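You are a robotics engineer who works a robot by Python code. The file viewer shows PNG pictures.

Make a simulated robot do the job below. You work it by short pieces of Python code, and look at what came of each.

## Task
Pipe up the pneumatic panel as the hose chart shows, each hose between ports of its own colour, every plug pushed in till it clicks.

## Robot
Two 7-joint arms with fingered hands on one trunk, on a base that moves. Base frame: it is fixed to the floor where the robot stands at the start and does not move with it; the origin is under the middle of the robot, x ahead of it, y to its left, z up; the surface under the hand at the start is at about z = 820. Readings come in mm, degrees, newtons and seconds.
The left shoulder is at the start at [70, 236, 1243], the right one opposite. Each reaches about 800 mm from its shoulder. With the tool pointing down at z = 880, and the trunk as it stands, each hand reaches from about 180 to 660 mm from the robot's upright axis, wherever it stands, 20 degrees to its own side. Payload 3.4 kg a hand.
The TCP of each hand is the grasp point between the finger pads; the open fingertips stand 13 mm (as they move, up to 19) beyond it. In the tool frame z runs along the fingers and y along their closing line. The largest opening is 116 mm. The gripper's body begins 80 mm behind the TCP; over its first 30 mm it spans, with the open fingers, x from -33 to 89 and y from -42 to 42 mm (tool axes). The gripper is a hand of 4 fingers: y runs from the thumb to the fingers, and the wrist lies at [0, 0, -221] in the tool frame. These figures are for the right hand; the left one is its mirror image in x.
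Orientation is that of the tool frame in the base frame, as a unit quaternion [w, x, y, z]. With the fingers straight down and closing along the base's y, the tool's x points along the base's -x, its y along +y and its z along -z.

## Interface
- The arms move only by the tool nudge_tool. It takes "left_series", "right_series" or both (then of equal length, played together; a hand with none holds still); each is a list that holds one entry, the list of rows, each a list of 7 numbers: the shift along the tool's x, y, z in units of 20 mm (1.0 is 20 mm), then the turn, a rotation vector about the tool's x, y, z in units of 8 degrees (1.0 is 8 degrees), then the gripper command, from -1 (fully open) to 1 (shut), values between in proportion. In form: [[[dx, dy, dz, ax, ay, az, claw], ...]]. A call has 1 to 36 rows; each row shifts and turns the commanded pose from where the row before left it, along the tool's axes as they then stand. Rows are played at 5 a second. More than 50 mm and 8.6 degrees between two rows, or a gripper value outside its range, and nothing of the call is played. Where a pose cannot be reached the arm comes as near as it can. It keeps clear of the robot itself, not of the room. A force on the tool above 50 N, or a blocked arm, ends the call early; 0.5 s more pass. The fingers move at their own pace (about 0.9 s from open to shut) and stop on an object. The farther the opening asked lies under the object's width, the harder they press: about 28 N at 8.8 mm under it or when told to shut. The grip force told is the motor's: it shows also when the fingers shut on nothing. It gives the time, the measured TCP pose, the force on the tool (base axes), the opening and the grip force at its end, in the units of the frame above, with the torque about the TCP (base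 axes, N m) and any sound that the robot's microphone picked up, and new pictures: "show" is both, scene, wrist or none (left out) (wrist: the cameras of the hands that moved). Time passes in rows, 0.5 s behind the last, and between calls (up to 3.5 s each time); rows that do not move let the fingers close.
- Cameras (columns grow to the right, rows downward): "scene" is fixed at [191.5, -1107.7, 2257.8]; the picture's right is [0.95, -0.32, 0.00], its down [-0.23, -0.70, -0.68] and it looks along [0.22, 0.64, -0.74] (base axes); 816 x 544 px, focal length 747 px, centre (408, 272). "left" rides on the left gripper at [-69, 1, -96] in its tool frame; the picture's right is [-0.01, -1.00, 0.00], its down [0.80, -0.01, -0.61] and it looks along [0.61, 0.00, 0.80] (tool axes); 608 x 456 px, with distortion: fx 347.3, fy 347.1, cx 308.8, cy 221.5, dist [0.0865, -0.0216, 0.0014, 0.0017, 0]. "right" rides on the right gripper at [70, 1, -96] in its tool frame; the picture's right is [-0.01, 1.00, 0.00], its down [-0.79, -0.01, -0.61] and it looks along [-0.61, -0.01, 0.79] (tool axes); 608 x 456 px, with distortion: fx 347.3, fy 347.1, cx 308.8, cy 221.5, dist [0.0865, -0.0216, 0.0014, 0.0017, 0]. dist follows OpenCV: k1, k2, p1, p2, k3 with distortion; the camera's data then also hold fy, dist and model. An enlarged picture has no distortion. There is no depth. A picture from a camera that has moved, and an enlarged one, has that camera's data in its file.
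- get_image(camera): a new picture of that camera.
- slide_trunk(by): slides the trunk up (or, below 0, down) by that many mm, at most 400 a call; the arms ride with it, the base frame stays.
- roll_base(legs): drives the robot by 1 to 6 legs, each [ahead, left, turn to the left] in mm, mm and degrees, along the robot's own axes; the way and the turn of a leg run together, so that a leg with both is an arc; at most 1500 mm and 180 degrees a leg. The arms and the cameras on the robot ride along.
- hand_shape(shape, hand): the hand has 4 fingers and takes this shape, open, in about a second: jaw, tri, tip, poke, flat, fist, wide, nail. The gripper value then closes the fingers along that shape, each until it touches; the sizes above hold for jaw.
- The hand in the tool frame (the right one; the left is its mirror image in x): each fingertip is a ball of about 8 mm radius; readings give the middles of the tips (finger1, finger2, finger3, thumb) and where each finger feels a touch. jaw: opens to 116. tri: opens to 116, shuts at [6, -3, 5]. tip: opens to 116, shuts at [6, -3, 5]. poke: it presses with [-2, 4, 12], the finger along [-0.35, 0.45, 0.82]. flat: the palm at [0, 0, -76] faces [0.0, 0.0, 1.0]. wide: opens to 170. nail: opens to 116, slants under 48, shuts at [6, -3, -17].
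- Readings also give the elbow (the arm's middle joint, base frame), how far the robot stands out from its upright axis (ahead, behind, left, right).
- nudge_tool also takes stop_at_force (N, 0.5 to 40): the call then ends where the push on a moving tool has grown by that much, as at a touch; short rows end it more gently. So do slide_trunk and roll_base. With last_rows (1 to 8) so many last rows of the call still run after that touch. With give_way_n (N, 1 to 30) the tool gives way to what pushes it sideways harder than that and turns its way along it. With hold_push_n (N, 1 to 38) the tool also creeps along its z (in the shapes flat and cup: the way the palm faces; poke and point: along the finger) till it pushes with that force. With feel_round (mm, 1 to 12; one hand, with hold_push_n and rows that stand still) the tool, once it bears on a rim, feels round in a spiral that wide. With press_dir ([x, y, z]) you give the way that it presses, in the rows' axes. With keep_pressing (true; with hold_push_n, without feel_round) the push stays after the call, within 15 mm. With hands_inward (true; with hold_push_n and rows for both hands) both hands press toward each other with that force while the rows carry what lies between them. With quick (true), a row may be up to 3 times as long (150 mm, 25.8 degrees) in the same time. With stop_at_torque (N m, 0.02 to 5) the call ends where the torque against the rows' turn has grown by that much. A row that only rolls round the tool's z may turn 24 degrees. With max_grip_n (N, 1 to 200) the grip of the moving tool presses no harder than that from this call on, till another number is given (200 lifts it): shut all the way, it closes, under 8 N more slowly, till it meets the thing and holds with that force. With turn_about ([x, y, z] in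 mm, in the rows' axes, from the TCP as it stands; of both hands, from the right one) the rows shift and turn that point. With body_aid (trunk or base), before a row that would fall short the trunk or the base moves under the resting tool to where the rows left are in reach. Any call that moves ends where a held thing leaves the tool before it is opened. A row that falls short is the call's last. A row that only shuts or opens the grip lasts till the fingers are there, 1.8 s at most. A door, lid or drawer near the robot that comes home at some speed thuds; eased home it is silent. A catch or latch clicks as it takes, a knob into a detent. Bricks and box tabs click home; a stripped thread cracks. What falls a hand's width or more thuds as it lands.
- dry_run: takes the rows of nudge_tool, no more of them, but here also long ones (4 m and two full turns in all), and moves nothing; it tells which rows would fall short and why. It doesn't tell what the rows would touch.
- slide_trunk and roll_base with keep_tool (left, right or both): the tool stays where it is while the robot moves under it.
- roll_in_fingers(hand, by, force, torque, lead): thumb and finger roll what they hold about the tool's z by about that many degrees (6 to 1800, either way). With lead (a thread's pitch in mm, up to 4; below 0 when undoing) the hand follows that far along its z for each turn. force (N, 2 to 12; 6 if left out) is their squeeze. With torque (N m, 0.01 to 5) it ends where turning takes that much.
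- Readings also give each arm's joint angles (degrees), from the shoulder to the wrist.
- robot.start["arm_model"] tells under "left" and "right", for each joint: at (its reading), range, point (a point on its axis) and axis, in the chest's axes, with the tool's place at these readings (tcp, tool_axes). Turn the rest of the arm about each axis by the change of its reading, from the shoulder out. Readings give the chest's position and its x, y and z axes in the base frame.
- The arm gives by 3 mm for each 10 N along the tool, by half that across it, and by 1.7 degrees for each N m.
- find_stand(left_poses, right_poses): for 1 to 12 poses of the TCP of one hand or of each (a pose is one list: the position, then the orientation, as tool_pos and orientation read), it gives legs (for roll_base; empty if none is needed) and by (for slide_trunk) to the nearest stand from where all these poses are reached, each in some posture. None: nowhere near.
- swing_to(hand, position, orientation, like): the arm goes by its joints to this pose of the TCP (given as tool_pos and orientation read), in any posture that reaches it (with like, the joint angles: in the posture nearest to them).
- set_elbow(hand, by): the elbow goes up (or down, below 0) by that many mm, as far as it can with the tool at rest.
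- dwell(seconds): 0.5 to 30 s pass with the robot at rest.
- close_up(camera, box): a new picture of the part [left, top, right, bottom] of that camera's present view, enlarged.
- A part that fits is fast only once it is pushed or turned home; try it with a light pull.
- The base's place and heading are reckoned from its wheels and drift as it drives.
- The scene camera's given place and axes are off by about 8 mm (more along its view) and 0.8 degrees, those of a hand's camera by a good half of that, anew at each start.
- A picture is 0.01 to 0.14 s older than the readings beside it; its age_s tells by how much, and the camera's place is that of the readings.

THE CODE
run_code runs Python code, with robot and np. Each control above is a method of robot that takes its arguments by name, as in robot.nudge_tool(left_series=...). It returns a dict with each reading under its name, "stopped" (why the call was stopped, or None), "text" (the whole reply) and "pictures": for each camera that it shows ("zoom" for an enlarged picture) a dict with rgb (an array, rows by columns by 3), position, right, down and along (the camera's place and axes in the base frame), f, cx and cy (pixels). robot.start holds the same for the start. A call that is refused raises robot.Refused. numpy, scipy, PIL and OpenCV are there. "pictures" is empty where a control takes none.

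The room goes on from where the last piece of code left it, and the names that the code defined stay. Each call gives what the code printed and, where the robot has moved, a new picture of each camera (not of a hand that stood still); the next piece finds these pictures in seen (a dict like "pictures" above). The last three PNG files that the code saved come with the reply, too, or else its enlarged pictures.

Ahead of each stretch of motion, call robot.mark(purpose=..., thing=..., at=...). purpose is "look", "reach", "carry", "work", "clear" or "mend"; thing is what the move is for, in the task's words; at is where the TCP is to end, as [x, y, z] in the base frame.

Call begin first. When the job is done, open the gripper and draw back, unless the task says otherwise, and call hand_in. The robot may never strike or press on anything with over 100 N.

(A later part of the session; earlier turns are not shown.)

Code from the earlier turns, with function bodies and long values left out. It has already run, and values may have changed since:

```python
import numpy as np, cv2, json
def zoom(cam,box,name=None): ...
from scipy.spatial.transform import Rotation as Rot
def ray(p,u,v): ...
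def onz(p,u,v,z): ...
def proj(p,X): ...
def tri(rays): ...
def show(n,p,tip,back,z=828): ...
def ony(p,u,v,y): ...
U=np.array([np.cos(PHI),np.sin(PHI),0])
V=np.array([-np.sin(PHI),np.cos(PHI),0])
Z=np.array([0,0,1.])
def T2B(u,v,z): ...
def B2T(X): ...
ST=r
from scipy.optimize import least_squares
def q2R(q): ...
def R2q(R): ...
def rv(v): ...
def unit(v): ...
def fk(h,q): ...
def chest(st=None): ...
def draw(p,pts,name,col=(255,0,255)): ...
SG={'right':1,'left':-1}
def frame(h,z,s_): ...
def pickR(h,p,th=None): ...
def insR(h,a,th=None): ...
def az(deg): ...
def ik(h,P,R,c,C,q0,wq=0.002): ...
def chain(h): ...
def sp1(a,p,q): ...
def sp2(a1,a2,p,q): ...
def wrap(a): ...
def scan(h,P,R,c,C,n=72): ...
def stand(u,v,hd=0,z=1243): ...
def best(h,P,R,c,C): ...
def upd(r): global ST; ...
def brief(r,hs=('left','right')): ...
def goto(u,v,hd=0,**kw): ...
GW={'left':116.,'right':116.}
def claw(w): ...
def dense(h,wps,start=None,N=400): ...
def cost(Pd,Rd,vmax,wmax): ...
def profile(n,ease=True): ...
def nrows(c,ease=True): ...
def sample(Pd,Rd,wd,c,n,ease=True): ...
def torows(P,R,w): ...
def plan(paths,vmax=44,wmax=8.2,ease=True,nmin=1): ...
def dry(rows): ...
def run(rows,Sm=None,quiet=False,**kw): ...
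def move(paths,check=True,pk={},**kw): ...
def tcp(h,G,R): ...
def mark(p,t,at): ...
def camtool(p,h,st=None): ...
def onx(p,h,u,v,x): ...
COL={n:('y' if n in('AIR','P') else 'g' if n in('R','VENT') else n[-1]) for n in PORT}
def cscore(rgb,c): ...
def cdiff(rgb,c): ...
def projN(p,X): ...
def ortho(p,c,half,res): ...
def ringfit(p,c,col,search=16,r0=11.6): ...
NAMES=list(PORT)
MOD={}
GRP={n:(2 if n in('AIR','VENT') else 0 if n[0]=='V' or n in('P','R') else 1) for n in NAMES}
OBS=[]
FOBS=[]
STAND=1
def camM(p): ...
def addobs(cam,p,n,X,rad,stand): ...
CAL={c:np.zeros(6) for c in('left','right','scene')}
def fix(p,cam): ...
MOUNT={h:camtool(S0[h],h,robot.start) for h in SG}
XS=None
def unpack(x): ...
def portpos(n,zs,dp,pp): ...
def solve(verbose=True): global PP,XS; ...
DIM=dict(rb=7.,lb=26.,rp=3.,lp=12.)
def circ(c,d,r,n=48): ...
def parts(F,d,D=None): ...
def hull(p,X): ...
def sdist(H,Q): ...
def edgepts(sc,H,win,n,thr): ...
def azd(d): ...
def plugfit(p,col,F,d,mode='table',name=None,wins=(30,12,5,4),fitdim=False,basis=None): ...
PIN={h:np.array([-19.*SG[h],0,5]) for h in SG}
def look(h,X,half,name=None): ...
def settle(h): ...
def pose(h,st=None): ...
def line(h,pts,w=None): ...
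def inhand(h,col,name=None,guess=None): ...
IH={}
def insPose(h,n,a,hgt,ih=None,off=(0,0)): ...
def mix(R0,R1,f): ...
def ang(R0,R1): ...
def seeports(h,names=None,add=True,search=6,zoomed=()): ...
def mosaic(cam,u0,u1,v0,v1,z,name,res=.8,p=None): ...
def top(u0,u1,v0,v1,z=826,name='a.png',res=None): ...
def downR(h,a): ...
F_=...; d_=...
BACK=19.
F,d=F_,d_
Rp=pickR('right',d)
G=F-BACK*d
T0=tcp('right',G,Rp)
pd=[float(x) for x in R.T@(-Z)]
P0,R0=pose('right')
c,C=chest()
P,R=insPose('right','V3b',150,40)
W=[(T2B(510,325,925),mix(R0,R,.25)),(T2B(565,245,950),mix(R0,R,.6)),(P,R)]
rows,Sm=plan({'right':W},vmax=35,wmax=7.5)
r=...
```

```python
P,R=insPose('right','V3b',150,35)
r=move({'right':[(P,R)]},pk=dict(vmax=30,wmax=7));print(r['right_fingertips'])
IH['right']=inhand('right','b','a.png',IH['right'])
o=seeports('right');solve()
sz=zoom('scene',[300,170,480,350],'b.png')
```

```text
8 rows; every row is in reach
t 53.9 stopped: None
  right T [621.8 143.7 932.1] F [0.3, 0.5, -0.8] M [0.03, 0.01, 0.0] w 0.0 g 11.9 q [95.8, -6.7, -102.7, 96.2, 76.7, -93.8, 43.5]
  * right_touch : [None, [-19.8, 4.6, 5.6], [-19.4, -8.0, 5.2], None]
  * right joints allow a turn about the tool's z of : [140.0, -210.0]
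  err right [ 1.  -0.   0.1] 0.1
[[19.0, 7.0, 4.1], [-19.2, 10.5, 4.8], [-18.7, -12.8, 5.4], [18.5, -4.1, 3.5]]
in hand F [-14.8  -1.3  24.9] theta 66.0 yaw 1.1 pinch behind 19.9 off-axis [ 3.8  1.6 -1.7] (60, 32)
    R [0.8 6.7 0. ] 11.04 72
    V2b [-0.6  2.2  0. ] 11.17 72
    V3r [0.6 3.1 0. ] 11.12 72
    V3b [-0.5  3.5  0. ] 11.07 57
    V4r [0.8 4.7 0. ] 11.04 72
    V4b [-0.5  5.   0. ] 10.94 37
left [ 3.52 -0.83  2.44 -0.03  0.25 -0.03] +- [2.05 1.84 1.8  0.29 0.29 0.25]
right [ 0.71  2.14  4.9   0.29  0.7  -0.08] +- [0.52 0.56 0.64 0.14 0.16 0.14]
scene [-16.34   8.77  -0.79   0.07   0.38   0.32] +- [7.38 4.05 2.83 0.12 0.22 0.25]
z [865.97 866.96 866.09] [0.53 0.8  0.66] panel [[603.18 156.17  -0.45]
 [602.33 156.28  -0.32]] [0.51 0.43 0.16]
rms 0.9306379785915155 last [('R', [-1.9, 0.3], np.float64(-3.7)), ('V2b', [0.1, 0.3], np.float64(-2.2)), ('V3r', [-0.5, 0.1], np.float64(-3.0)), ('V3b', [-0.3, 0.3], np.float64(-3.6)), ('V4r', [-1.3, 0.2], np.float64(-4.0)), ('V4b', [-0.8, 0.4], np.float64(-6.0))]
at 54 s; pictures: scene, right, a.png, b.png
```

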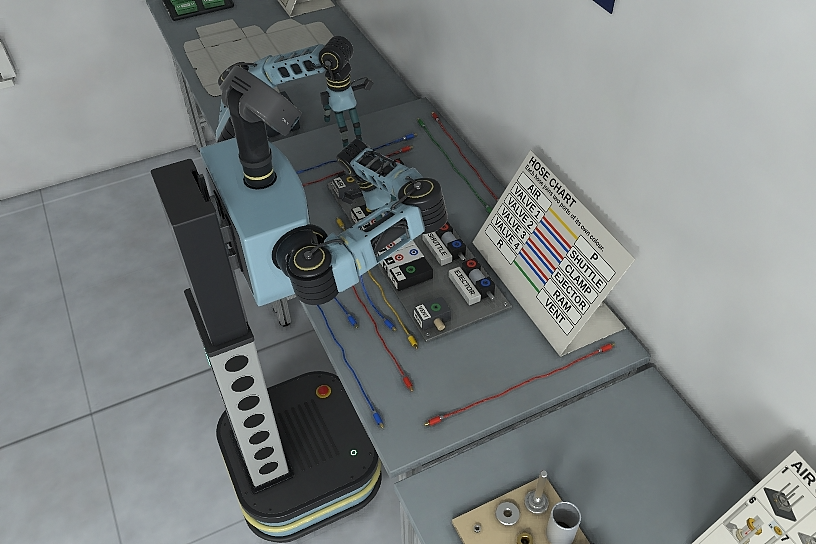

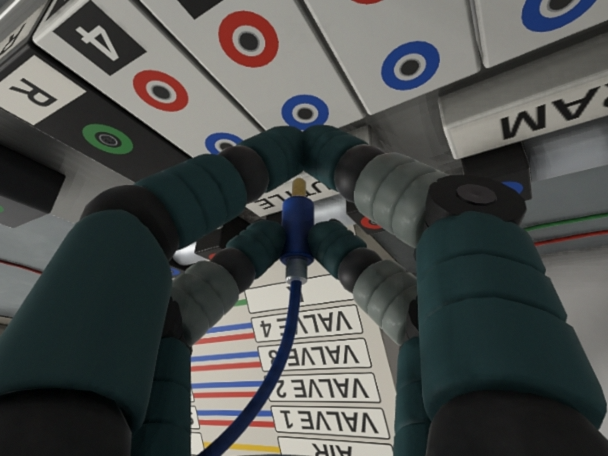

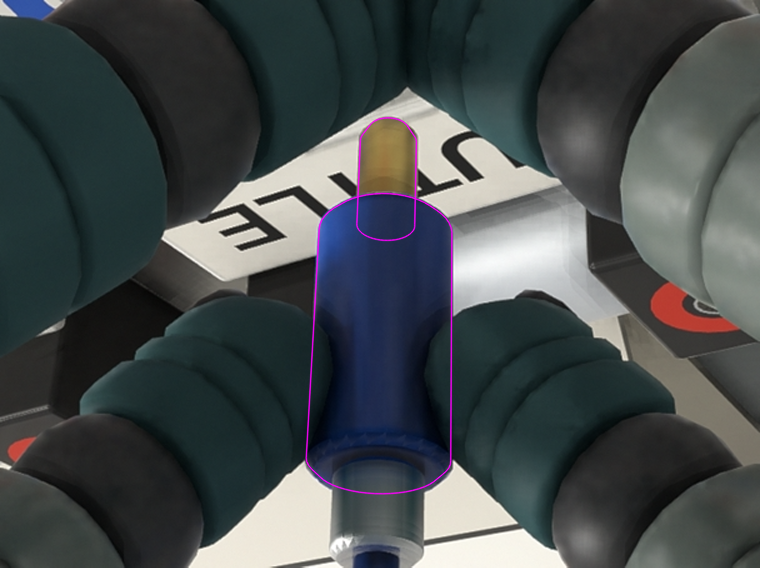

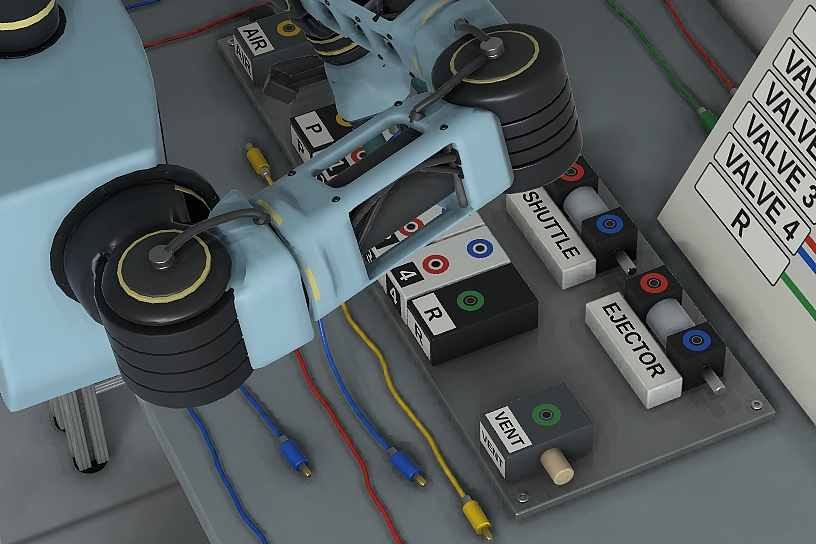

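```python
def local(h,names=None,search=8,verbose=True,record=True):
    """panel pose as this camera sees it now -> dict of port positions"""
    raw=robot.get_image(camera=h)['pictures'][h];p=fix(raw,h);ob=[]
    for n in names or NAMES:
        c=PP[n];u,v=proj(p,c);dist=np.linalg.norm(c-p['position'])
        if not(15<u<593 and 15<v<441) or (c-p['position'])@p['along']<40 or dist>330:continue
        q=look(h,c,26);f=ringfit(q,c,COL[n],search,r0=11.4)
        if f and f[2]>=30 and abs(f[1]-11.4)<.8:
            ob.append((n,f[0],f[1],f[2],q))
    if not ob:return None
    o=p['position'];cen=np.mean([PP[n] for n,*_ in ob],0)
    def tf(x,X): return cen+x[:3]+rv(np.radians(x[3:]))@(X-cen)
    def f(x):
        r=[x[:3]/6,x[3:]/[.4,.4,.5]]
        for n,X,rad,inl,q in ob:
            Y=tf(x,PP[n])-o;w=unit(X-o);D=np.linalg.norm(X-o);sg=(.12+.0012*D)*(1 if inl>50 else 2.5)
            r.append((Y-w*(Y@w))/sg);r.append([(Y@w-D*RR[GRP[n] if COL[n] in'rb' else 1]/rad)/(.008*D*(1 if inl>50 else 3))])
        return np.concatenate(r)
    r=least_squares(f,np.zeros(6),loss='soft_l1',f_scale=2)
    if verbose:
        print('  local shift',B2T(r.x[:3]),'rot',r.x[3:],[(n,inl,round(float(np.linalg.norm(np.cross(tf(r.x,PP[n])-o,unit(X-o)))),1),round(float(rad*np.linalg.norm(tf(r.x,PP[n])-o)/np.linalg.norm(X-o)),2)) for n,X,rad,inl,q in ob])
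    return {n:tf(r.x,PP[n]) for n in NAMES}
RR={0:11.4,1:11.5,2:11.5}
IH['right']=inhand('right','b',None,IH['right'])
LP=local('right');print(B2T(LP['V3b']),B2T(PP['V3b']))
P,R=pose('right');Ft,dt=IH['right'];print('tip',B2T(P+R@(Ft+DIM['lp']*dt)),'dir',B2T(R@dt)*100)
```

```text
in hand F [-16.7  -1.2  26.5] theta 66.8 yaw 1.0 pinch behind 20.6 off-axis [ 5.9  1.5 -2.5] (58, 33)
  local shift [ 1.1 -0.2 -1.5] rot [ 0.2 -0.1  0.3] [('R', 72, 0.1, 11.46), ('V2b', 72, 0.1, 11.48), ('V3r', 72, 0.1, 11.44), ('V3b', 57, 0.1, 11.41), ('V4r', 72, 0.1, 11.41), ('V4b', 37, 0.2, 11.31)]
[645.2 131.3 864.6] [644.3 131.4 866. ]
tip [644.9 129.1 902.5] dir [   2.4   -1.4 -100. ]
at 54 s; pictures: 232_zoom.png, 234_zoom.png, 236_zoom.png
```

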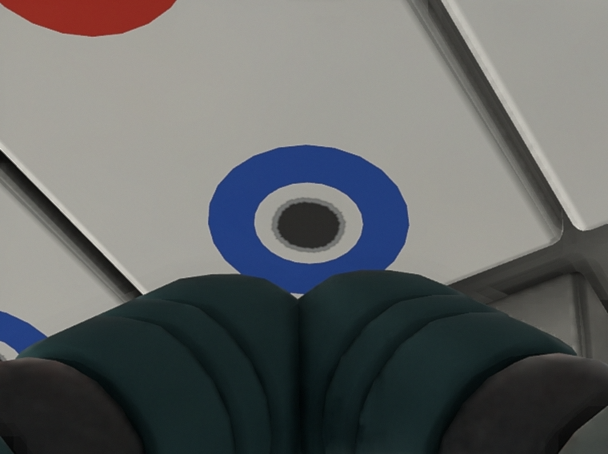

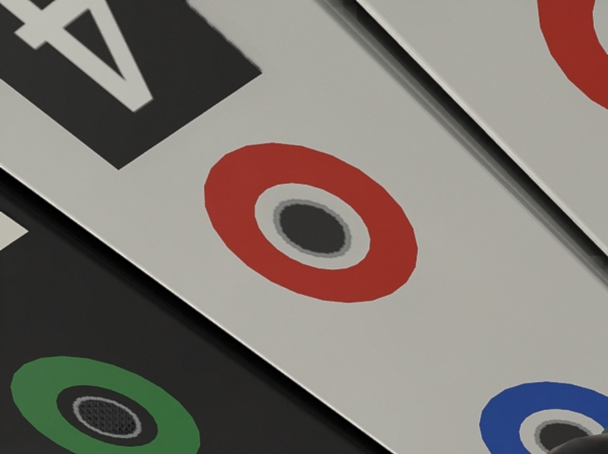

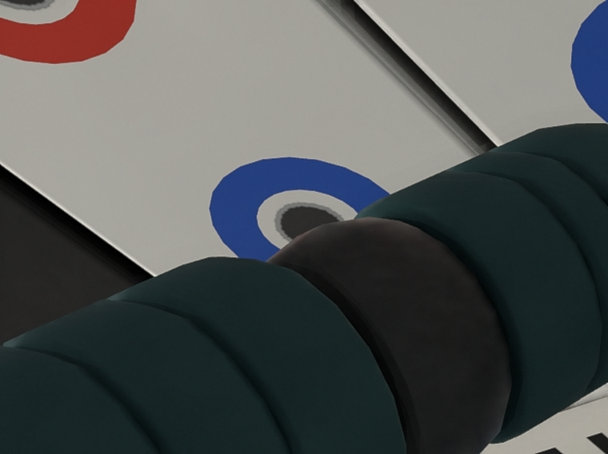

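```python
def solve(verbose=True):
    global XS,PP
    keys=[];vi=[]
    for o in OBS:
        for j,k in enumerate(keys):
            if k[0]==o[0] and k[1]==o[1] and np.linalg.norm(k[2]-o[2])<1.5: vi.append(j);break
        else: keys.append((o[0],o[1],o[2]));vi.append(len(keys)-1)
    vi=np.array(vi);nv=len(keys);n0=61+3*(STAND+1)
    x0=XS.copy()
    while len(x0)<n0: x0=np.r_[x0,x0[-3:]]
    x0=np.r_[x0,np.zeros(6*nv)]
    cams=np.array([['left','right','scene'].index(o[0]) for o in OBS]);sts=np.array([o[1] for o in OBS])
    Op=np.array([o[2] for o in OBS]);OM=np.array([o[3] for o in OBS]);Oi=np.array([NAMES.index(o[4]) for o in OBS]);Oc=np.array([o[5] for o in OBS])
    Md=np.array([MOD[n] for n in NAMES]);Gi=np.array([GRP[n] for n in NAMES]);dist=np.linalg.norm(Oc,axis=1)
    def f(x,parts=False):
        cal,zs,dp,pp=unpack(x);ab=(Md+dp)[Oi];t=np.radians(pp[sts,2]);ve=x[n0:].reshape(nv,6)
        X=np.outer(pp[sts,0]+ab[:,0]*np.cos(t)-ab[:,1]*np.sin(t),U)+np.outer(pp[sts,1]+ab[:,0]*np.sin(t)+ab[:,1]*np.cos(t),V)+np.outer(zs[Gi[Oi]],Z)
        D=x[:18].reshape(3,6)[cams]+ve[vi]*(cams<2)[:,None];Rc=Rot.from_rotvec(np.radians(D[:,3:])).as_matrix()
        c=np.einsum('nji,nj->ni',OM,X-Op)-D[:,:3];c=np.einsum('nji,nj->ni',Rc,c)
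        e=(c[:,:2]/c[:,2:]-Oc[:,:2]/Oc[:,2:])*Oc[:,2:]
        ed=(np.linalg.norm(c,axis=1)-dist)*(cams<2)
        if parts:return e,ed
        sg=np.where(cams<2,.1+.001*dist,.25)
        res=[(e/sg[:,None]).ravel(),ed/(.02*dist)]
        for cam,a,xy in FOBS:
            d=cal[cam];cc=rv(np.radians(d[3:])).T@(MOUNT[cam][1].T@(a-MOUNT[cam][0])-d[:3]);res.append((cc[:2]/cc[2]-xy)*cc[2]/np.array([.2,.7]))
        res+=[x[:12]/np.tile([3,3,3,.35,.35,.35],2),x[12:18]/[6,6,10,.6,.6,.6],dp.ravel()/.4,(zs-zs.mean())/4,(np.diff(pp,axis=0)/[5,5,.6]).ravel(),(ve/[1.8,1.8,1.8,.2,.2,.2]).ravel()]
        return np.concatenate(res)
    r=least_squares(f,x0,loss='soft_l1',f_scale=3,max_nfev=30);XS=r.x[:n0]
    cal,zs,dp,pp=unpack(XS)
    for k in CAL:CAL[k]=cal[k].copy()
    PP={n:portpos(n,zs,dp,pp[STAND]) for n in NAMES}
    if verbose:
        e,ed=f(r.x,True)
        with np.printoptions(precision=2):
            for i,k in enumerate(cal):print(k,cal[k])
            print('z',zs,'panel',pp[-2:],'rms',np.sqrt((e**2).mean()));print(r.x[n0:].reshape(nv,6)[-6:])
solve()
IH['right']=inhand('right','b','a.png',IH['right'])
LP=local('right');print(B2T(LP['V3b']),B2T(PP['V3b']))
def tipnow(h):
    P,R=pose(h);Ft,dt=IH[h];return P+R@(Ft+DIM['lp']*dt),R@dt
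print(B2T(tipnow('right')[0]))
```

```text
left [ 2.71  1.41  1.01 -0.14  0.13  0.13]
right [1.65 2.5  0.78 0.65 0.33 0.04]
scene [-17.65   4.28  -4.21  -0.05   0.28   0.68]
z [870.18 870.43 870.34] panel [[598.1  155.25  -0.68]
 [598.85 156.42  -0.64]] rms 0.5653673901040641
[[ 0.17 -0.47  3.13 -0.08  0.26 -0.29]
 [ 2.01 -1.04  3.19 -0.01 -0.05  0.1 ]
 [-1.13 -0.97  0.04  0.04 -0.04 -0.04]
 [ 0.95  0.5   0.36 -0.05  0.04  0.04]
 [-0.46  2.6   0.46  0.28  0.14  0.11]
 [-1.94  3.52 -1.62 -0.07 -0.14 -0.01]]
in hand F [-13.5  -1.1  23.1] theta 66.4 yaw 1.0 pinch behind 18.7 off-axis [ 2.   1.5 -0.9] (59, 30)
  local shift [ 0.9  2.1 -4.1] rot [ 0.1 -0.   0.2] [('R', 72, 0.0, 11.41), ('V2b', 72, 0.0, 11.44), ('V3r', 72, 0.0, 11.43), ('V3b', 57, 0.0, 11.38), ('V4r', 72, 0.0, 11.37), ('V4b', 37, 0.1, 11.27)]
[641.5 133.4 866.1] [640.6 131.2 870.2]
[641.1 131.4 904.2]
at 54 s; pictures: a.png
```

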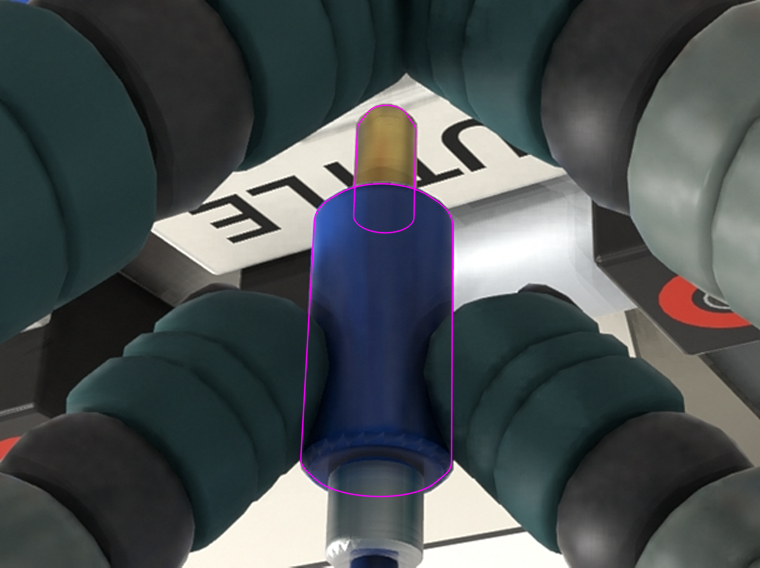

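```python
def over(h,port,hgt,a=None):
    """pose with plug upright and tip hgt over the point port, keeping the present azimuth"""
    P,R=pose(h);Ft,dt=IH[h];d=R@dt;ax=np.cross(d,-Z);R=rv(ax/np.linalg.norm(ax)*np.arcsin(np.linalg.norm(ax)))@R
    return port+hgt*Z-R@(Ft+DIM['lp']*dt),R
P,R=over('right',LP['V3b'],3)
r=move({'right':[(P,R)]},check=False,pk=dict(vmax=12))
IH['right']=inhand('right','b','a.png',IH['right'])
LP=local('right');print('port - tip',B2T(LP['V3b']-tipnow('right')[0]))
```

```text
t 55.3 stopped: None
  right T [623.4 145.  897.3] F [0.1, 0.8, -0.6] M [-0.04, 0.02, 0.01] w 0.0 g 11.9 q [93.0, -8.1, -106.8, 93.9, 74.8, -90.0, 44.0]
  * right_touch : [None, [-19.6, 4.4, 5.1], [-20.2, -8.5, 5.3], None]
  * right joints allow a turn about the tool's z of : [140.0, -210.0]
  err right [-0.6 -1.3  0.4] 0.5
in hand F [-14.1  -1.1  24. ] theta 66.3 yaw 1.1 pinch behind 19.3 off-axis [ 2.9  1.5 -1.3] (59, 16)
  local shift [ 1.1  0.9 -3.5] rot [ 0.1 -0.5 -0.1] [('R', 43, 0.4, 11.24), ('SHb', 31, 5.1, 11.44), ('V1b', 47, 0.3, 11.45), ('V2r', 69, 0.1, 11.48), ('V2b', 72, 0.2, 11.42), ('V3r', 72, 0.1, 11.4), ('V4r', 72, 0.2, 11.31)]
port - tip [-0.   0.8 -2.3]
at 55 s; pictures: scene, right, a.png
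```

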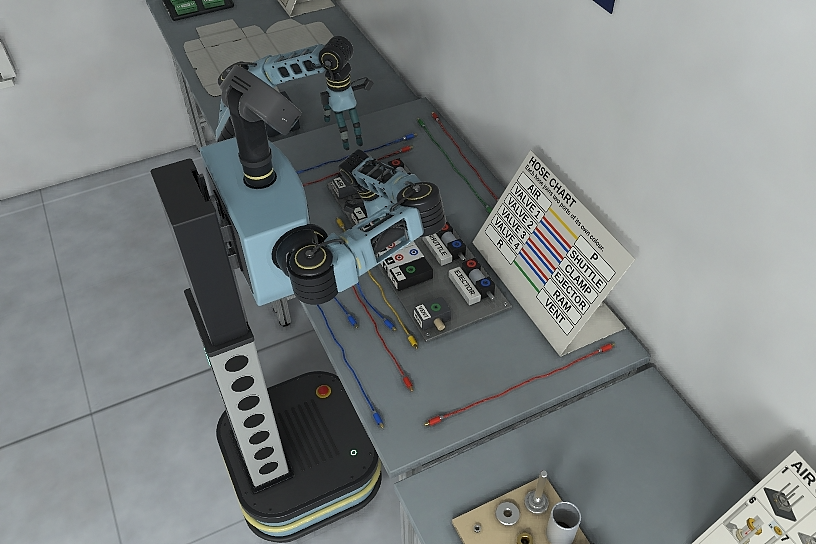

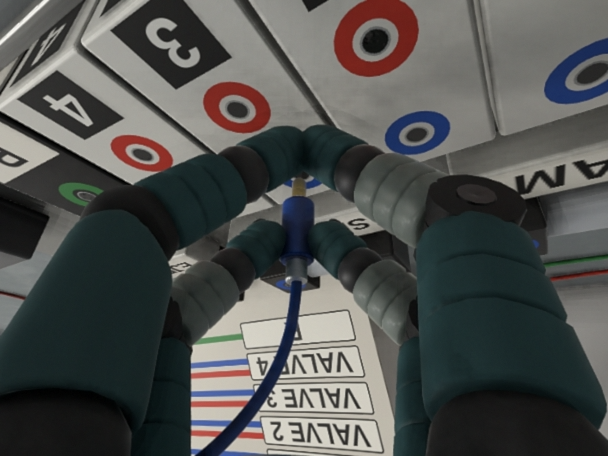

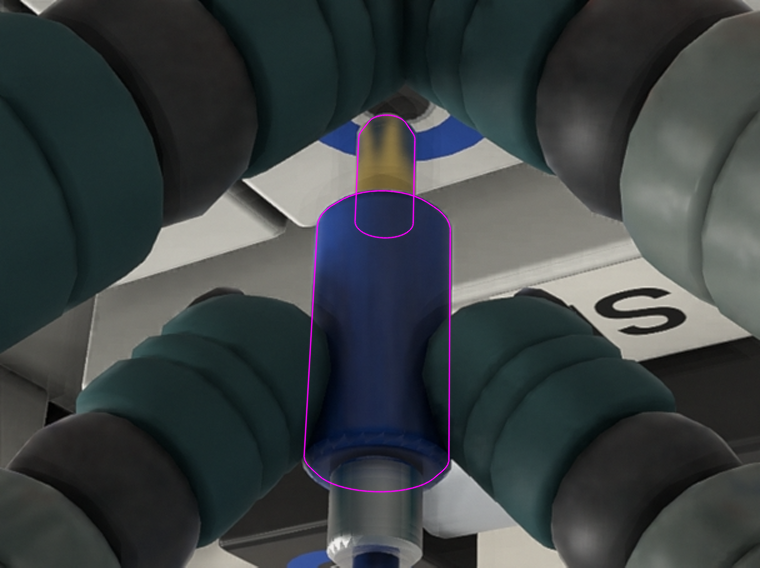

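```python
port=LP['V3b'].copy()
mark('work','blue hose plug into valve 3',over('right',port,-12)[0])
rows,Sm=line('right',[(*over('right',port,k),0) for k in(1.5,0,-1.5,-3,-4.5,-6,-7.5,-9,-10,-11,-12)])
r=run(rows,Sm,stop_at_force=6)
print('tip - port',B2T(tipnow('right')[0]-port))
ih=inhand('right','b','a.png',IH['right'])
```

```text
t 57.8 stopped: stopped in row 10 (right hand): the force on the tool changed by as much as was asked; the commanded pose now lies on the row's line, as far along as the tool got
  right T [622.3 145.7 887.7] F [-0.2, -0.4, 2.1] M [-0.02, -0.07, -0.03] w 0.0 g 12.3 q [91.9, -8.2, -107.6, 93.6, 73.7, -89.1, 44.3]
  * right_touch : [None, [-18.6, 5.4, 5.3], [-19.5, -6.6, 5.7], None]
  * right joints allow a turn about the tool's z of : [140.0, -210.0]
  * stopped in row 10 (right hand) : the force on the tool changed by as much as was asked; the commanded pose now lies on the row's line, as far along as the tool got
  err right [0.1 0.4 5.6] 0.2
tip - port [ 0.2  0.5 -6.4]
in hand F [-15.6  -1.2  24.3] theta 64.6 yaw 0.6 pinch behind 18.8 off-axis [ 4.7  1.4 -2.2] (49, 12)
at 58 s; pictures: scene, right, a.png
```

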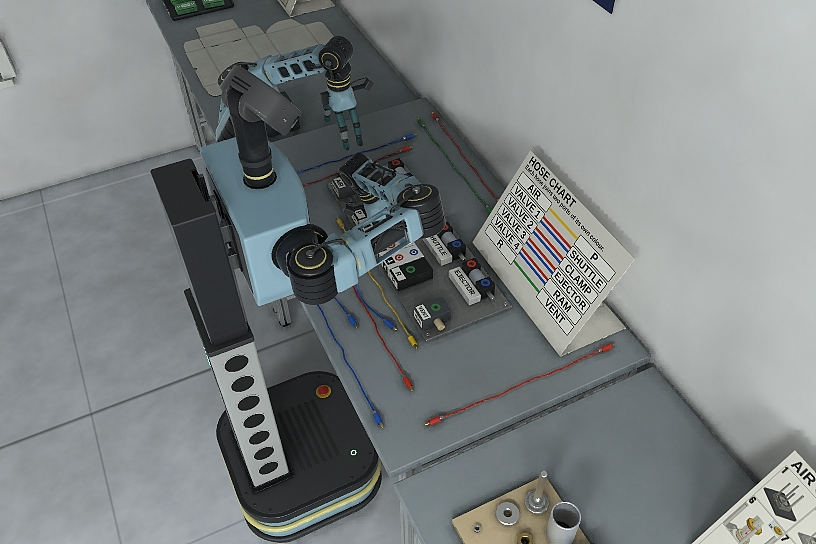

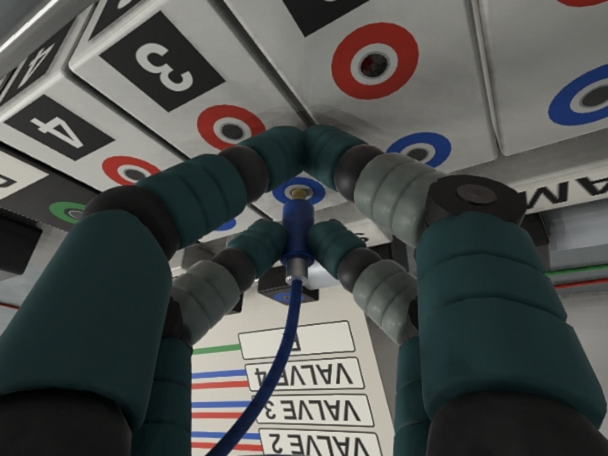

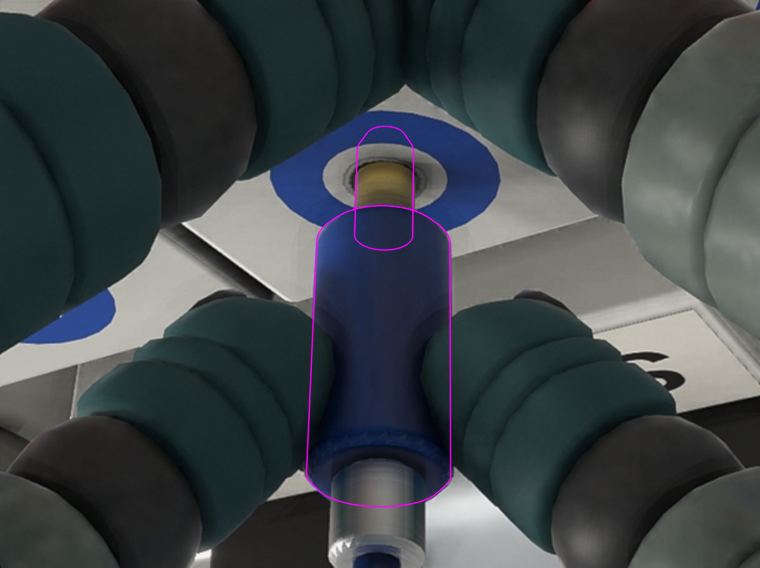

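```python
P,R=pose('right');dn=R.T@(-Z)/20
rows={'right':[[0,0,0,0,0,0,1]]+[[*map(float,dn*1.5),0,0,0,1]]*7}
r=run(rows,max_grip_n=25,stop_at_force=20);print(r['right_fingertips'])
print('tip - port',B2T(tipnow('right')[0]-port))
ih=inhand('right','b','a.png',IH['right'])
```

```text
t 60.1 stopped: stopped in row 8 (right hand): the force on the tool changed by as much as was asked; the commanded pose now lies on the row's line, as far along as the tool got
  right T [621.9 145.4 885.7] F [0.8, -0.8, 3.6] M [-0.02, -0.04, -0.03] w 0.4 g 25.0 q [91.6, -8.2, -107.7, 93.4, 73.3, -89.1, 44.5]
  * right_touch : [None, [-18.8, 5.2, 4.0], [-18.5, -8.5, 5.0], None]
  * right joints allow a turn about the tool's z of : [140.0, -210.0]
  * stopped in row 8 (right hand) : the force on the tool changed by as much as was asked; the commanded pose now lies on the row's line, as far along as the tool got
[[18.4, 5.9, 3.8], [-18.7, 9.1, 4.6], [-19.3, -12.0, 5.4], [18.6, -2.9, 3.4]]
tip - port [-0.3 -0.1 -8.2]
in hand F [-15.8  -1.4  24.2] theta 61.7 yaw 0.6 pinch behind 18.5 off-axis [ 5.5  1.6 -3. ] (48, 9)
at 60 s; pictures: scene, a.png
```

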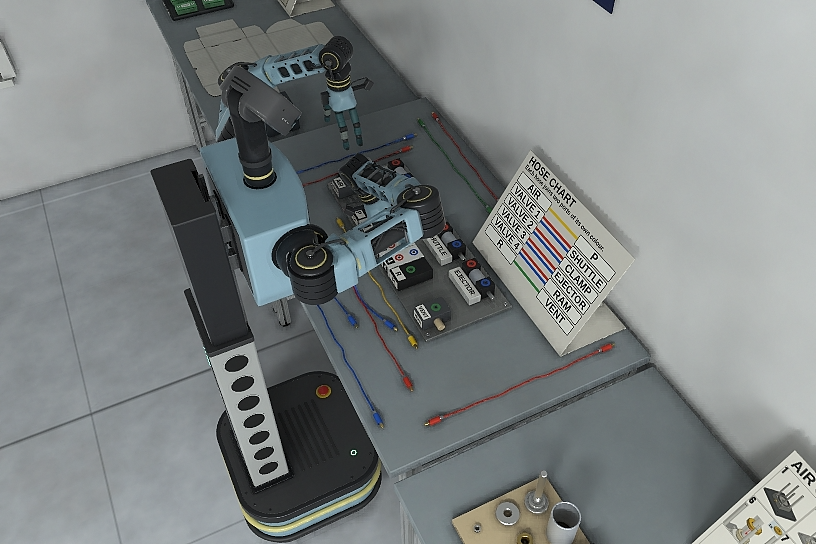

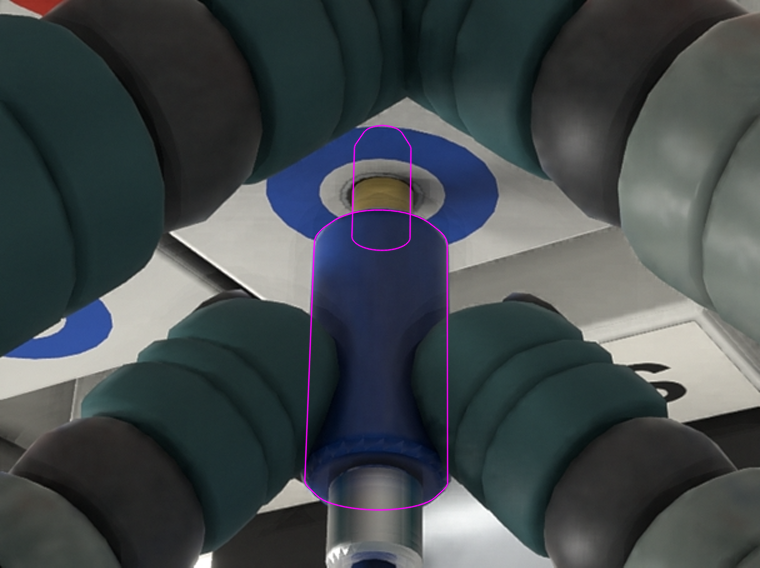

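```python
def still(n,w=0): return [[0,0,0,0,0,0,claw(w)]]*n
def wrench(r,h):
    F=np.array(r.get(h+'_mean force',r[h+'_ft_force']));P,R=pose(h);M=np.array(r[h+'_torque']);F1=np.array(r[h+'_ft_force'])
    tip,d=tipnow(h);hole=tip-6*d
    print('  F(T)',B2T(F1),'tool',R.T@F1,'M about pin (Nmm)',B2T(M*1000-np.cross(hole-P,F1)))
P,R=pose('right');pd=[float(x) for x in R.T@(-Z)]
r=run({'right':still(6)},hold_push_n=15,press_dir=pd,keep_pressing=True);wrench(r,'right')
print('tip - port',B2T(tipnow('right')[0]-port))
ih=inhand('right','b','a.png',IH['right'])
```

```text
t 61.6 stopped: None
  right T [621.8 145.5 885.5] F [1.2, -1.5, 15.1] M [0.02, -0.01, -0.03] w 0.4 g 24.8 q [91.3, -8.1, -107.6, 93.3, 73.2, -88.9, 44.0]
  * left_mean force : [0.17, 0.21, 0.21]
  * right_mean force : [2.21, -1.65, 12.17]
  * right_still pressing with : 15
  * right_touch : [None, [-19.2, 5.1, 3.9], [-18.8, -8.2, 5.1], None]
  * right joints allow a turn about the tool's z of : [150.0, -210.0]
  F(T) [ 1.  -1.6 15.1] tool [ -7.6  -1.1 -13.2] M about pin (Nmm) [243.7 293.2 -11.7]
tip - port [-1.5  0.5 -9.4]
in hand F [-15.8  -1.5  24.1] theta 58.5 yaw 0.6 pinch behind 17.9 off-axis [ 6.2  1.7 -3.8] (48, 9)
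at 62 s; pictures: scene, a.png
```

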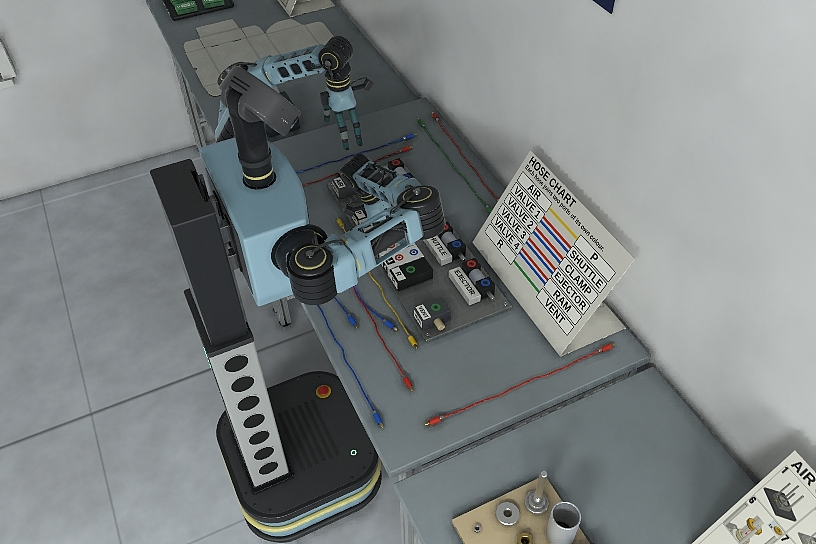

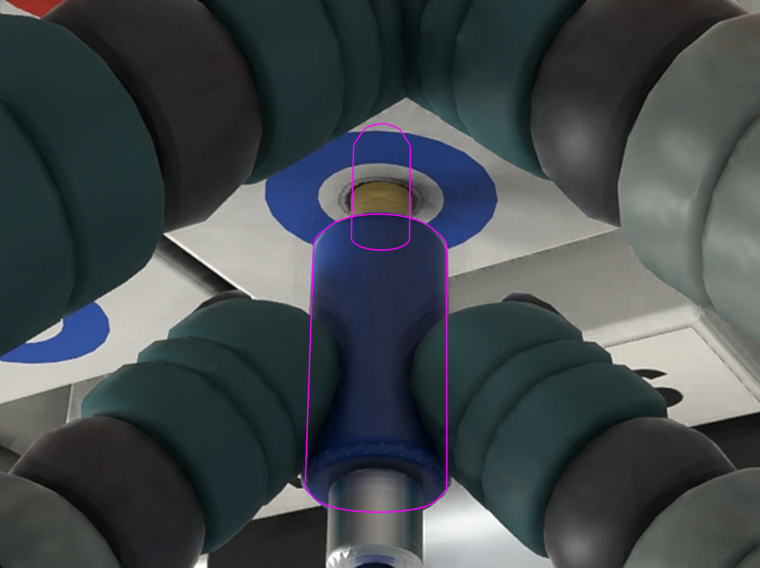

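```python
q=look('scene',port+20*Z,70,'a.png')
q=zoom('right',[230,90,380,205],'b.png')
P,R=pose('right')
for a in ST['right_fingertips']: print(B2T(P+R@np.array(a)-port))
LP=local('right');print(B2T(LP['V3b']-port))
```

```text
[-31.4  25.9   8.4]
[ 0.7 11.2 22.3]
[-9.2 -7.5 22. ]
[-35.3  18.2   8.6]
  local shift [-1.   0.5 -3.2] rot [-0.  -0.6 -0.4] [('SHb', 37, 3.8, 11.33), ('V2r', 72, 0.1, 11.46), ('V2b', 37, 0.3, 11.5), ('V3r', 46, 0.3, 11.29), ('V3b', 48, 0.7, 11.32), ('V4r', 38, 0.8, 11.13)]
[-2.  -0.4  0.3]
at 62 s; pictures: a.png, b.png
```

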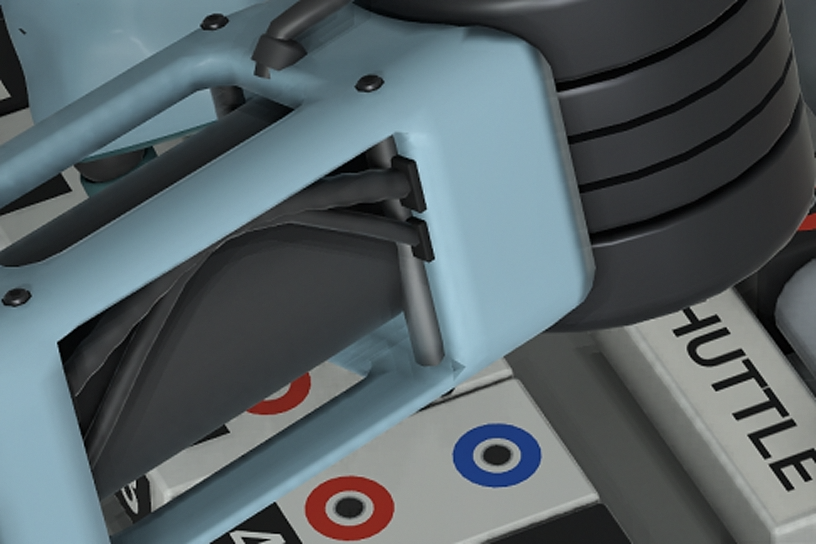

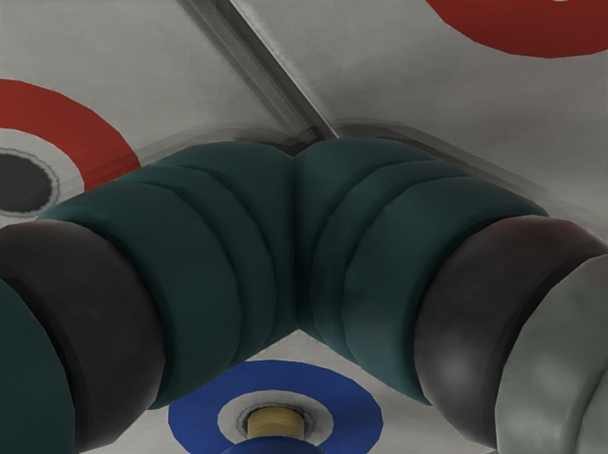

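```python
rows={'right':[[0,0,0,0,0,0,1]]+[[0,0,0,0,2.75/8,0,1]]*4+still(2)}
r=run(rows,max_grip_n=8,turn_about=[-19.,0.,4.5]);wrench(r,'right');print(r['right_fingertips'])
P,R=pose('right')
for a in ST['right_fingertips']: print(B2T(P+R@np.array(a)-port))
def rotIH(h,deg):
    Ft,dt=IH[h];Q=rv(np.array([0,-np.radians(deg)*SG[h],0]));return PIN[h]+Q@(Ft-PIN[h]),Q@dt
ih=inhand('right','b','a.png',rotIH('right',11))
```

```text
t 63.2 stopped: None
  right T [621.2 146.2 886.2] F [-0.4, -0.7, 6.7] M [-0.05, -0.15, 0.02] w 0.0 g 8.1 q [89.1, -2.1, -103.2, 93.1, 78.1, -85.2, 37.4]
  * left_mean force : [0.37, -0.03, -0.03]
  * right_mean force : [-0.04, -0.81, 8.32]
  * right_touch : [None, [-19.6, 5.0, 5.5], [-19.7, -6.7, 5.1], None]
  * right joints allow a turn about the tool's z of : [140.0, -210.0]
  F(T) [-0.5 -0.6  6.7] tool [-1.4 -0.9 -6.5] M about pin (Nmm) [ 16.9 -56.2  34.5]
[[19.1, 6.8, 4.2], [-18.5, 10.3, 3.8], [-19.3, -12.0, 5.4], [18.5, -4.4, 4.6]]
[-31.7  27.9  13.3]
[ 1.6 12.4 22. ]
[-8.7 -7.4 20.9]
[-36.8  17.9  13.1]
in hand F [-21.5  -1.6  23.7] theta 74.2 yaw 0.5 pinch behind 17.3 off-axis [ 7.2  1.7 -2.1] (39, 3)
at 63 s; pictures: scene, right, a.png
```

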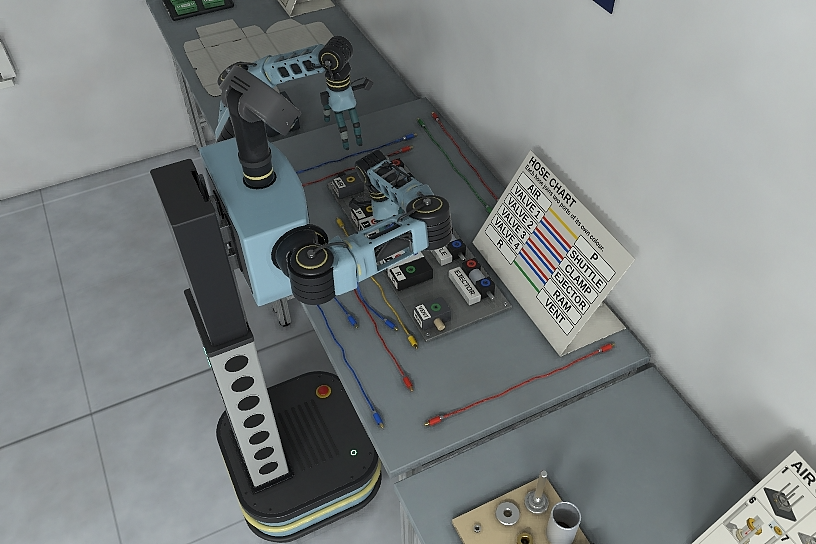

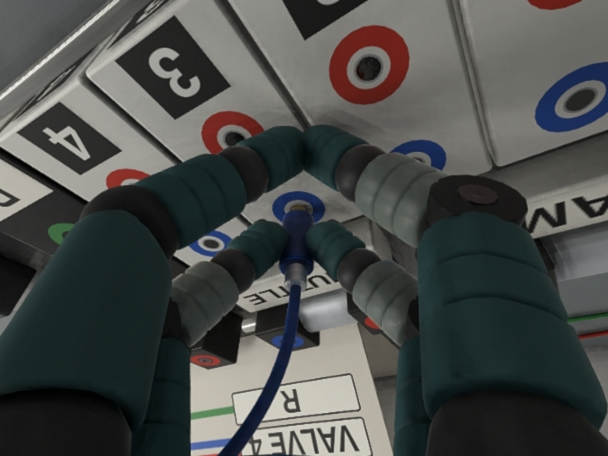

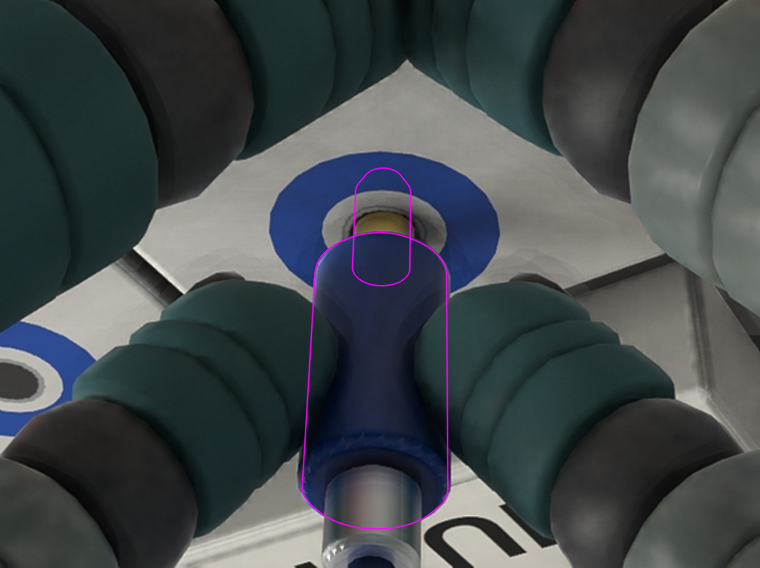

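```python
IH['right']=rotIH('right',11)
P,R=pose('right');pd=[float(x) for x in R.T@(-Z)]
r=run({'right':still(8)},hold_push_n=18,press_dir=pd,max_grip_n=25);wrench(r,'right')
P,R=pose('right')
for a in ST['right_fingertips']: print(B2T(P+R@np.array(a)-port))
q=look('right',port+12*Z,25,'a.png')
```

```text
t 65.0 stopped: None
  right T [619.3 146.2 882.5] F [-1.2, 0.6, 17.1] M [0.16, 0.05, -0.18] w 0.0 g 24.9 q [88.3, -2.1, -103.5, 92.6, 77.8, -84.5, 37.0]
  * left_mean force : [0.23, 0.07, 0.0]
  * right_mean force : [-2.49, 0.61, 11.31]
  * right joints allow a turn about the tool's z of : [140.0, -210.0]
  F(T) [-1.1  0.7 17.1] tool [ -2.3  -0.1 -17. ] M about pin (Nmm) [ 360.   321.4 -180.1]
[-33.9  27.7   7.6]
[-4.   6.4 18.3]
[-8.  -0.1 18.3]
[-37.1  19.7   9. ]
at 65 s; pictures: scene, right, a.png
```

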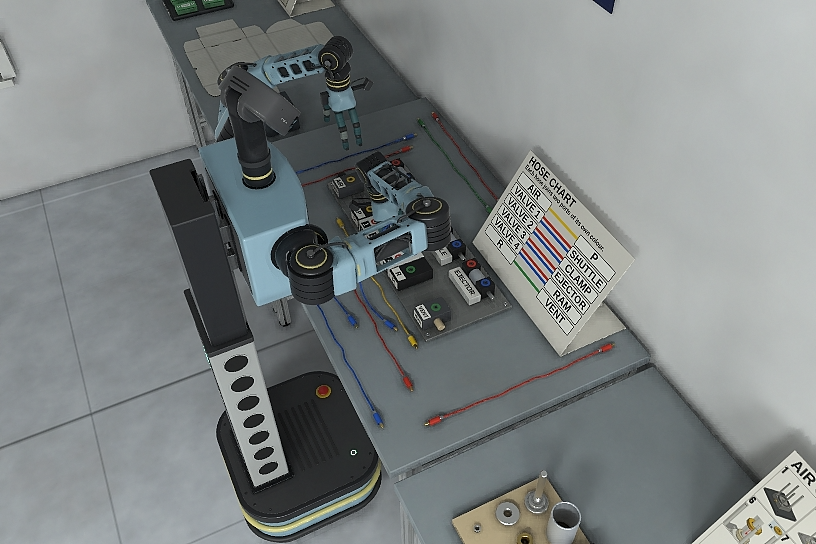

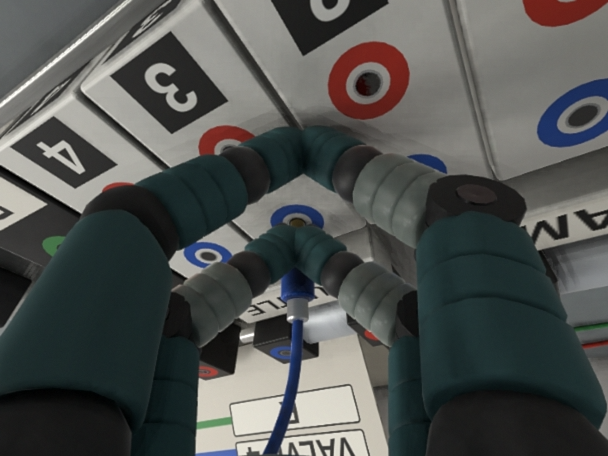

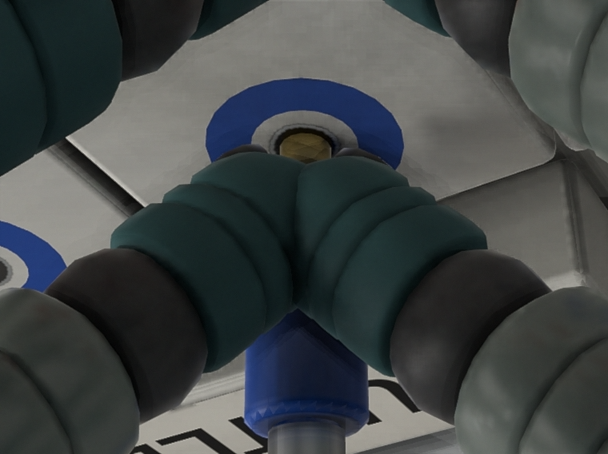

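```python
q=look('right',port+22*Z+8*az(-30),30,'a.png')
P,R=pose('right')
for tilt,dep in((20,5),(30,3)):
    d0=unit(-Z*np.cos(np.radians(tilt))+az(150)*np.sin(np.radians(tilt)));F0=port+T2B(-1.5,0,0)-(12.2-dep)*d0
    F,d,n=plugfit(q,'b',F0,d0,'hand','b.png',wins=(25,12,6,4));print(B2T(F-port),B2T(d)*100,n,'tip',B2T(F+12.2*d-port))
sq=look('scene',port+20*Z,90,'c.png')
```

```text
[ 4.8 -3.4  3.3] [-17.1   7.3 -98.3] (22, 9) tip [ 2.7 -2.5 -8.7]
[ 6.3 -4.3  4.6] [-10.9   3.4 -99.3] (29, 13) tip [ 4.9 -3.8 -7.5]
at 65 s; pictures: a.png, b.png, c.png
```

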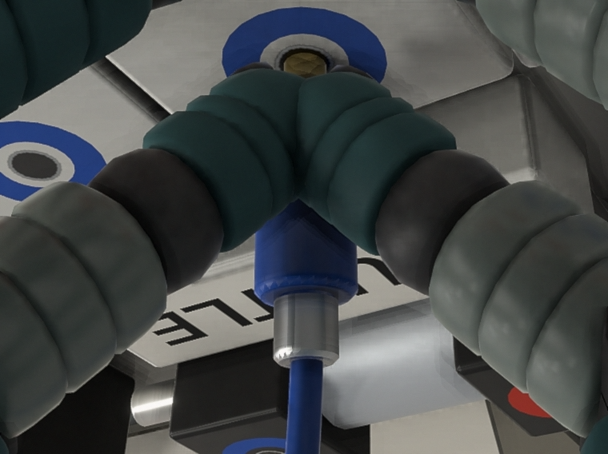

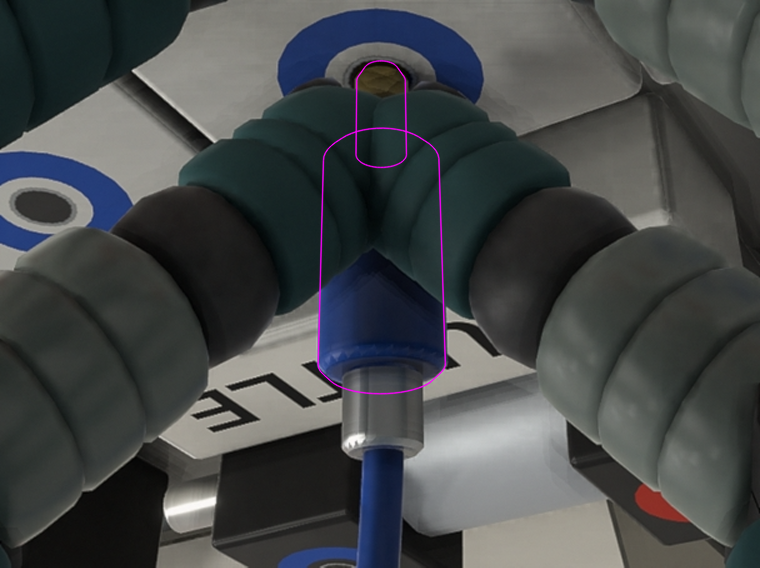

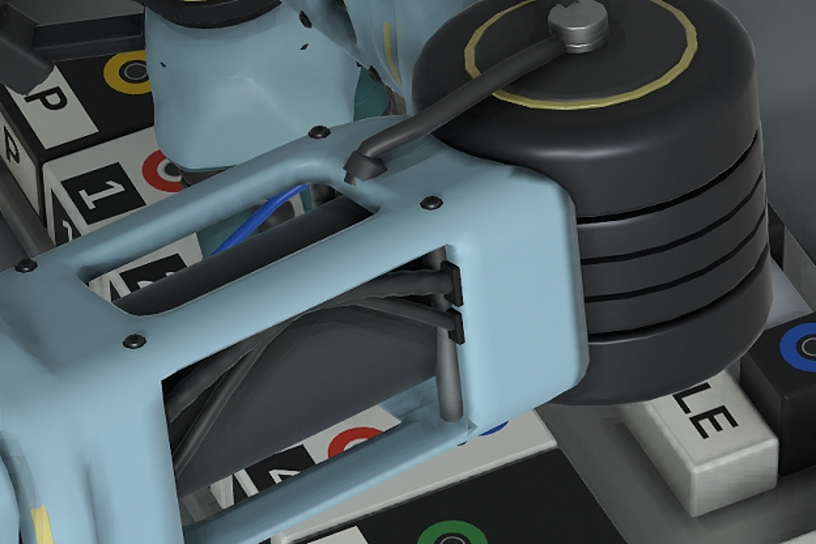

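```python
P,R=pose('right')
mark('mend','blue hose plug in valve 3',P+16*Z)
rows,Sm=line('right',[(P+3*Z,R,20),(P+9*Z,R,22),(P+14*Z+1.5*U,R,22)])
r=run(rows,Sm,max_grip_n=12);print(r['right_fingertips'])
LP=local('right');port=LP['V3b']
q=look('right',port+20*Z,30,'a.png')
d0=-Z;F0=port+6*Z
F,d,n=plugfit(q,'b',F0,d0,'hand','b.png',wins=(30,15,6,4));print(B2T(F-port),B2T(d)*100,n,'tip',B2T(F+12.2*d-port))
```

```text
t 66.3 stopped: None
  right T [624.2 146.1 889.5] F [-1.1, -1.4, -0.6] M [0.03, -0.02, 0.02] w 22.7 g 0.0 q [89.0, -1.5, -102.6, 93.1, 78.4, -85.3, 36.6]
  * right joints allow a turn about the tool's z of : [140.0, -210.0]
  err right [ 2.1 -2.  -5.2] 0.1
[[19.1, 19.0, 4.9], [-18.8, 18.9, 4.8], [-19.3, -19.0, 5.0], [18.0, -18.2, 4.9]]
  local shift [-0.3 -0.2 -0.4] rot [-0.4 -0.9 -0.8] [('SHr', 47, 3.6, 11.64), ('SHb', 47, 2.2, 11.42), ('EJr', 72, 0.7, 11.29), ('V1b', 56, 0.6, 11.5), ('V2r', 72, 0.5, 11.43), ('V3r', 39, 0.7, 11.33), ('V3b', 57, 0.8, 11.3), ('V4b', 42, 1.8, 11.08)]
[ 6.4 -3.1  2. ] [  5.   -4.4 -99.8] (86, 21) tip [  7.   -3.7 -10.2]
at 66 s; pictures: scene, right, a.png, b.png
```

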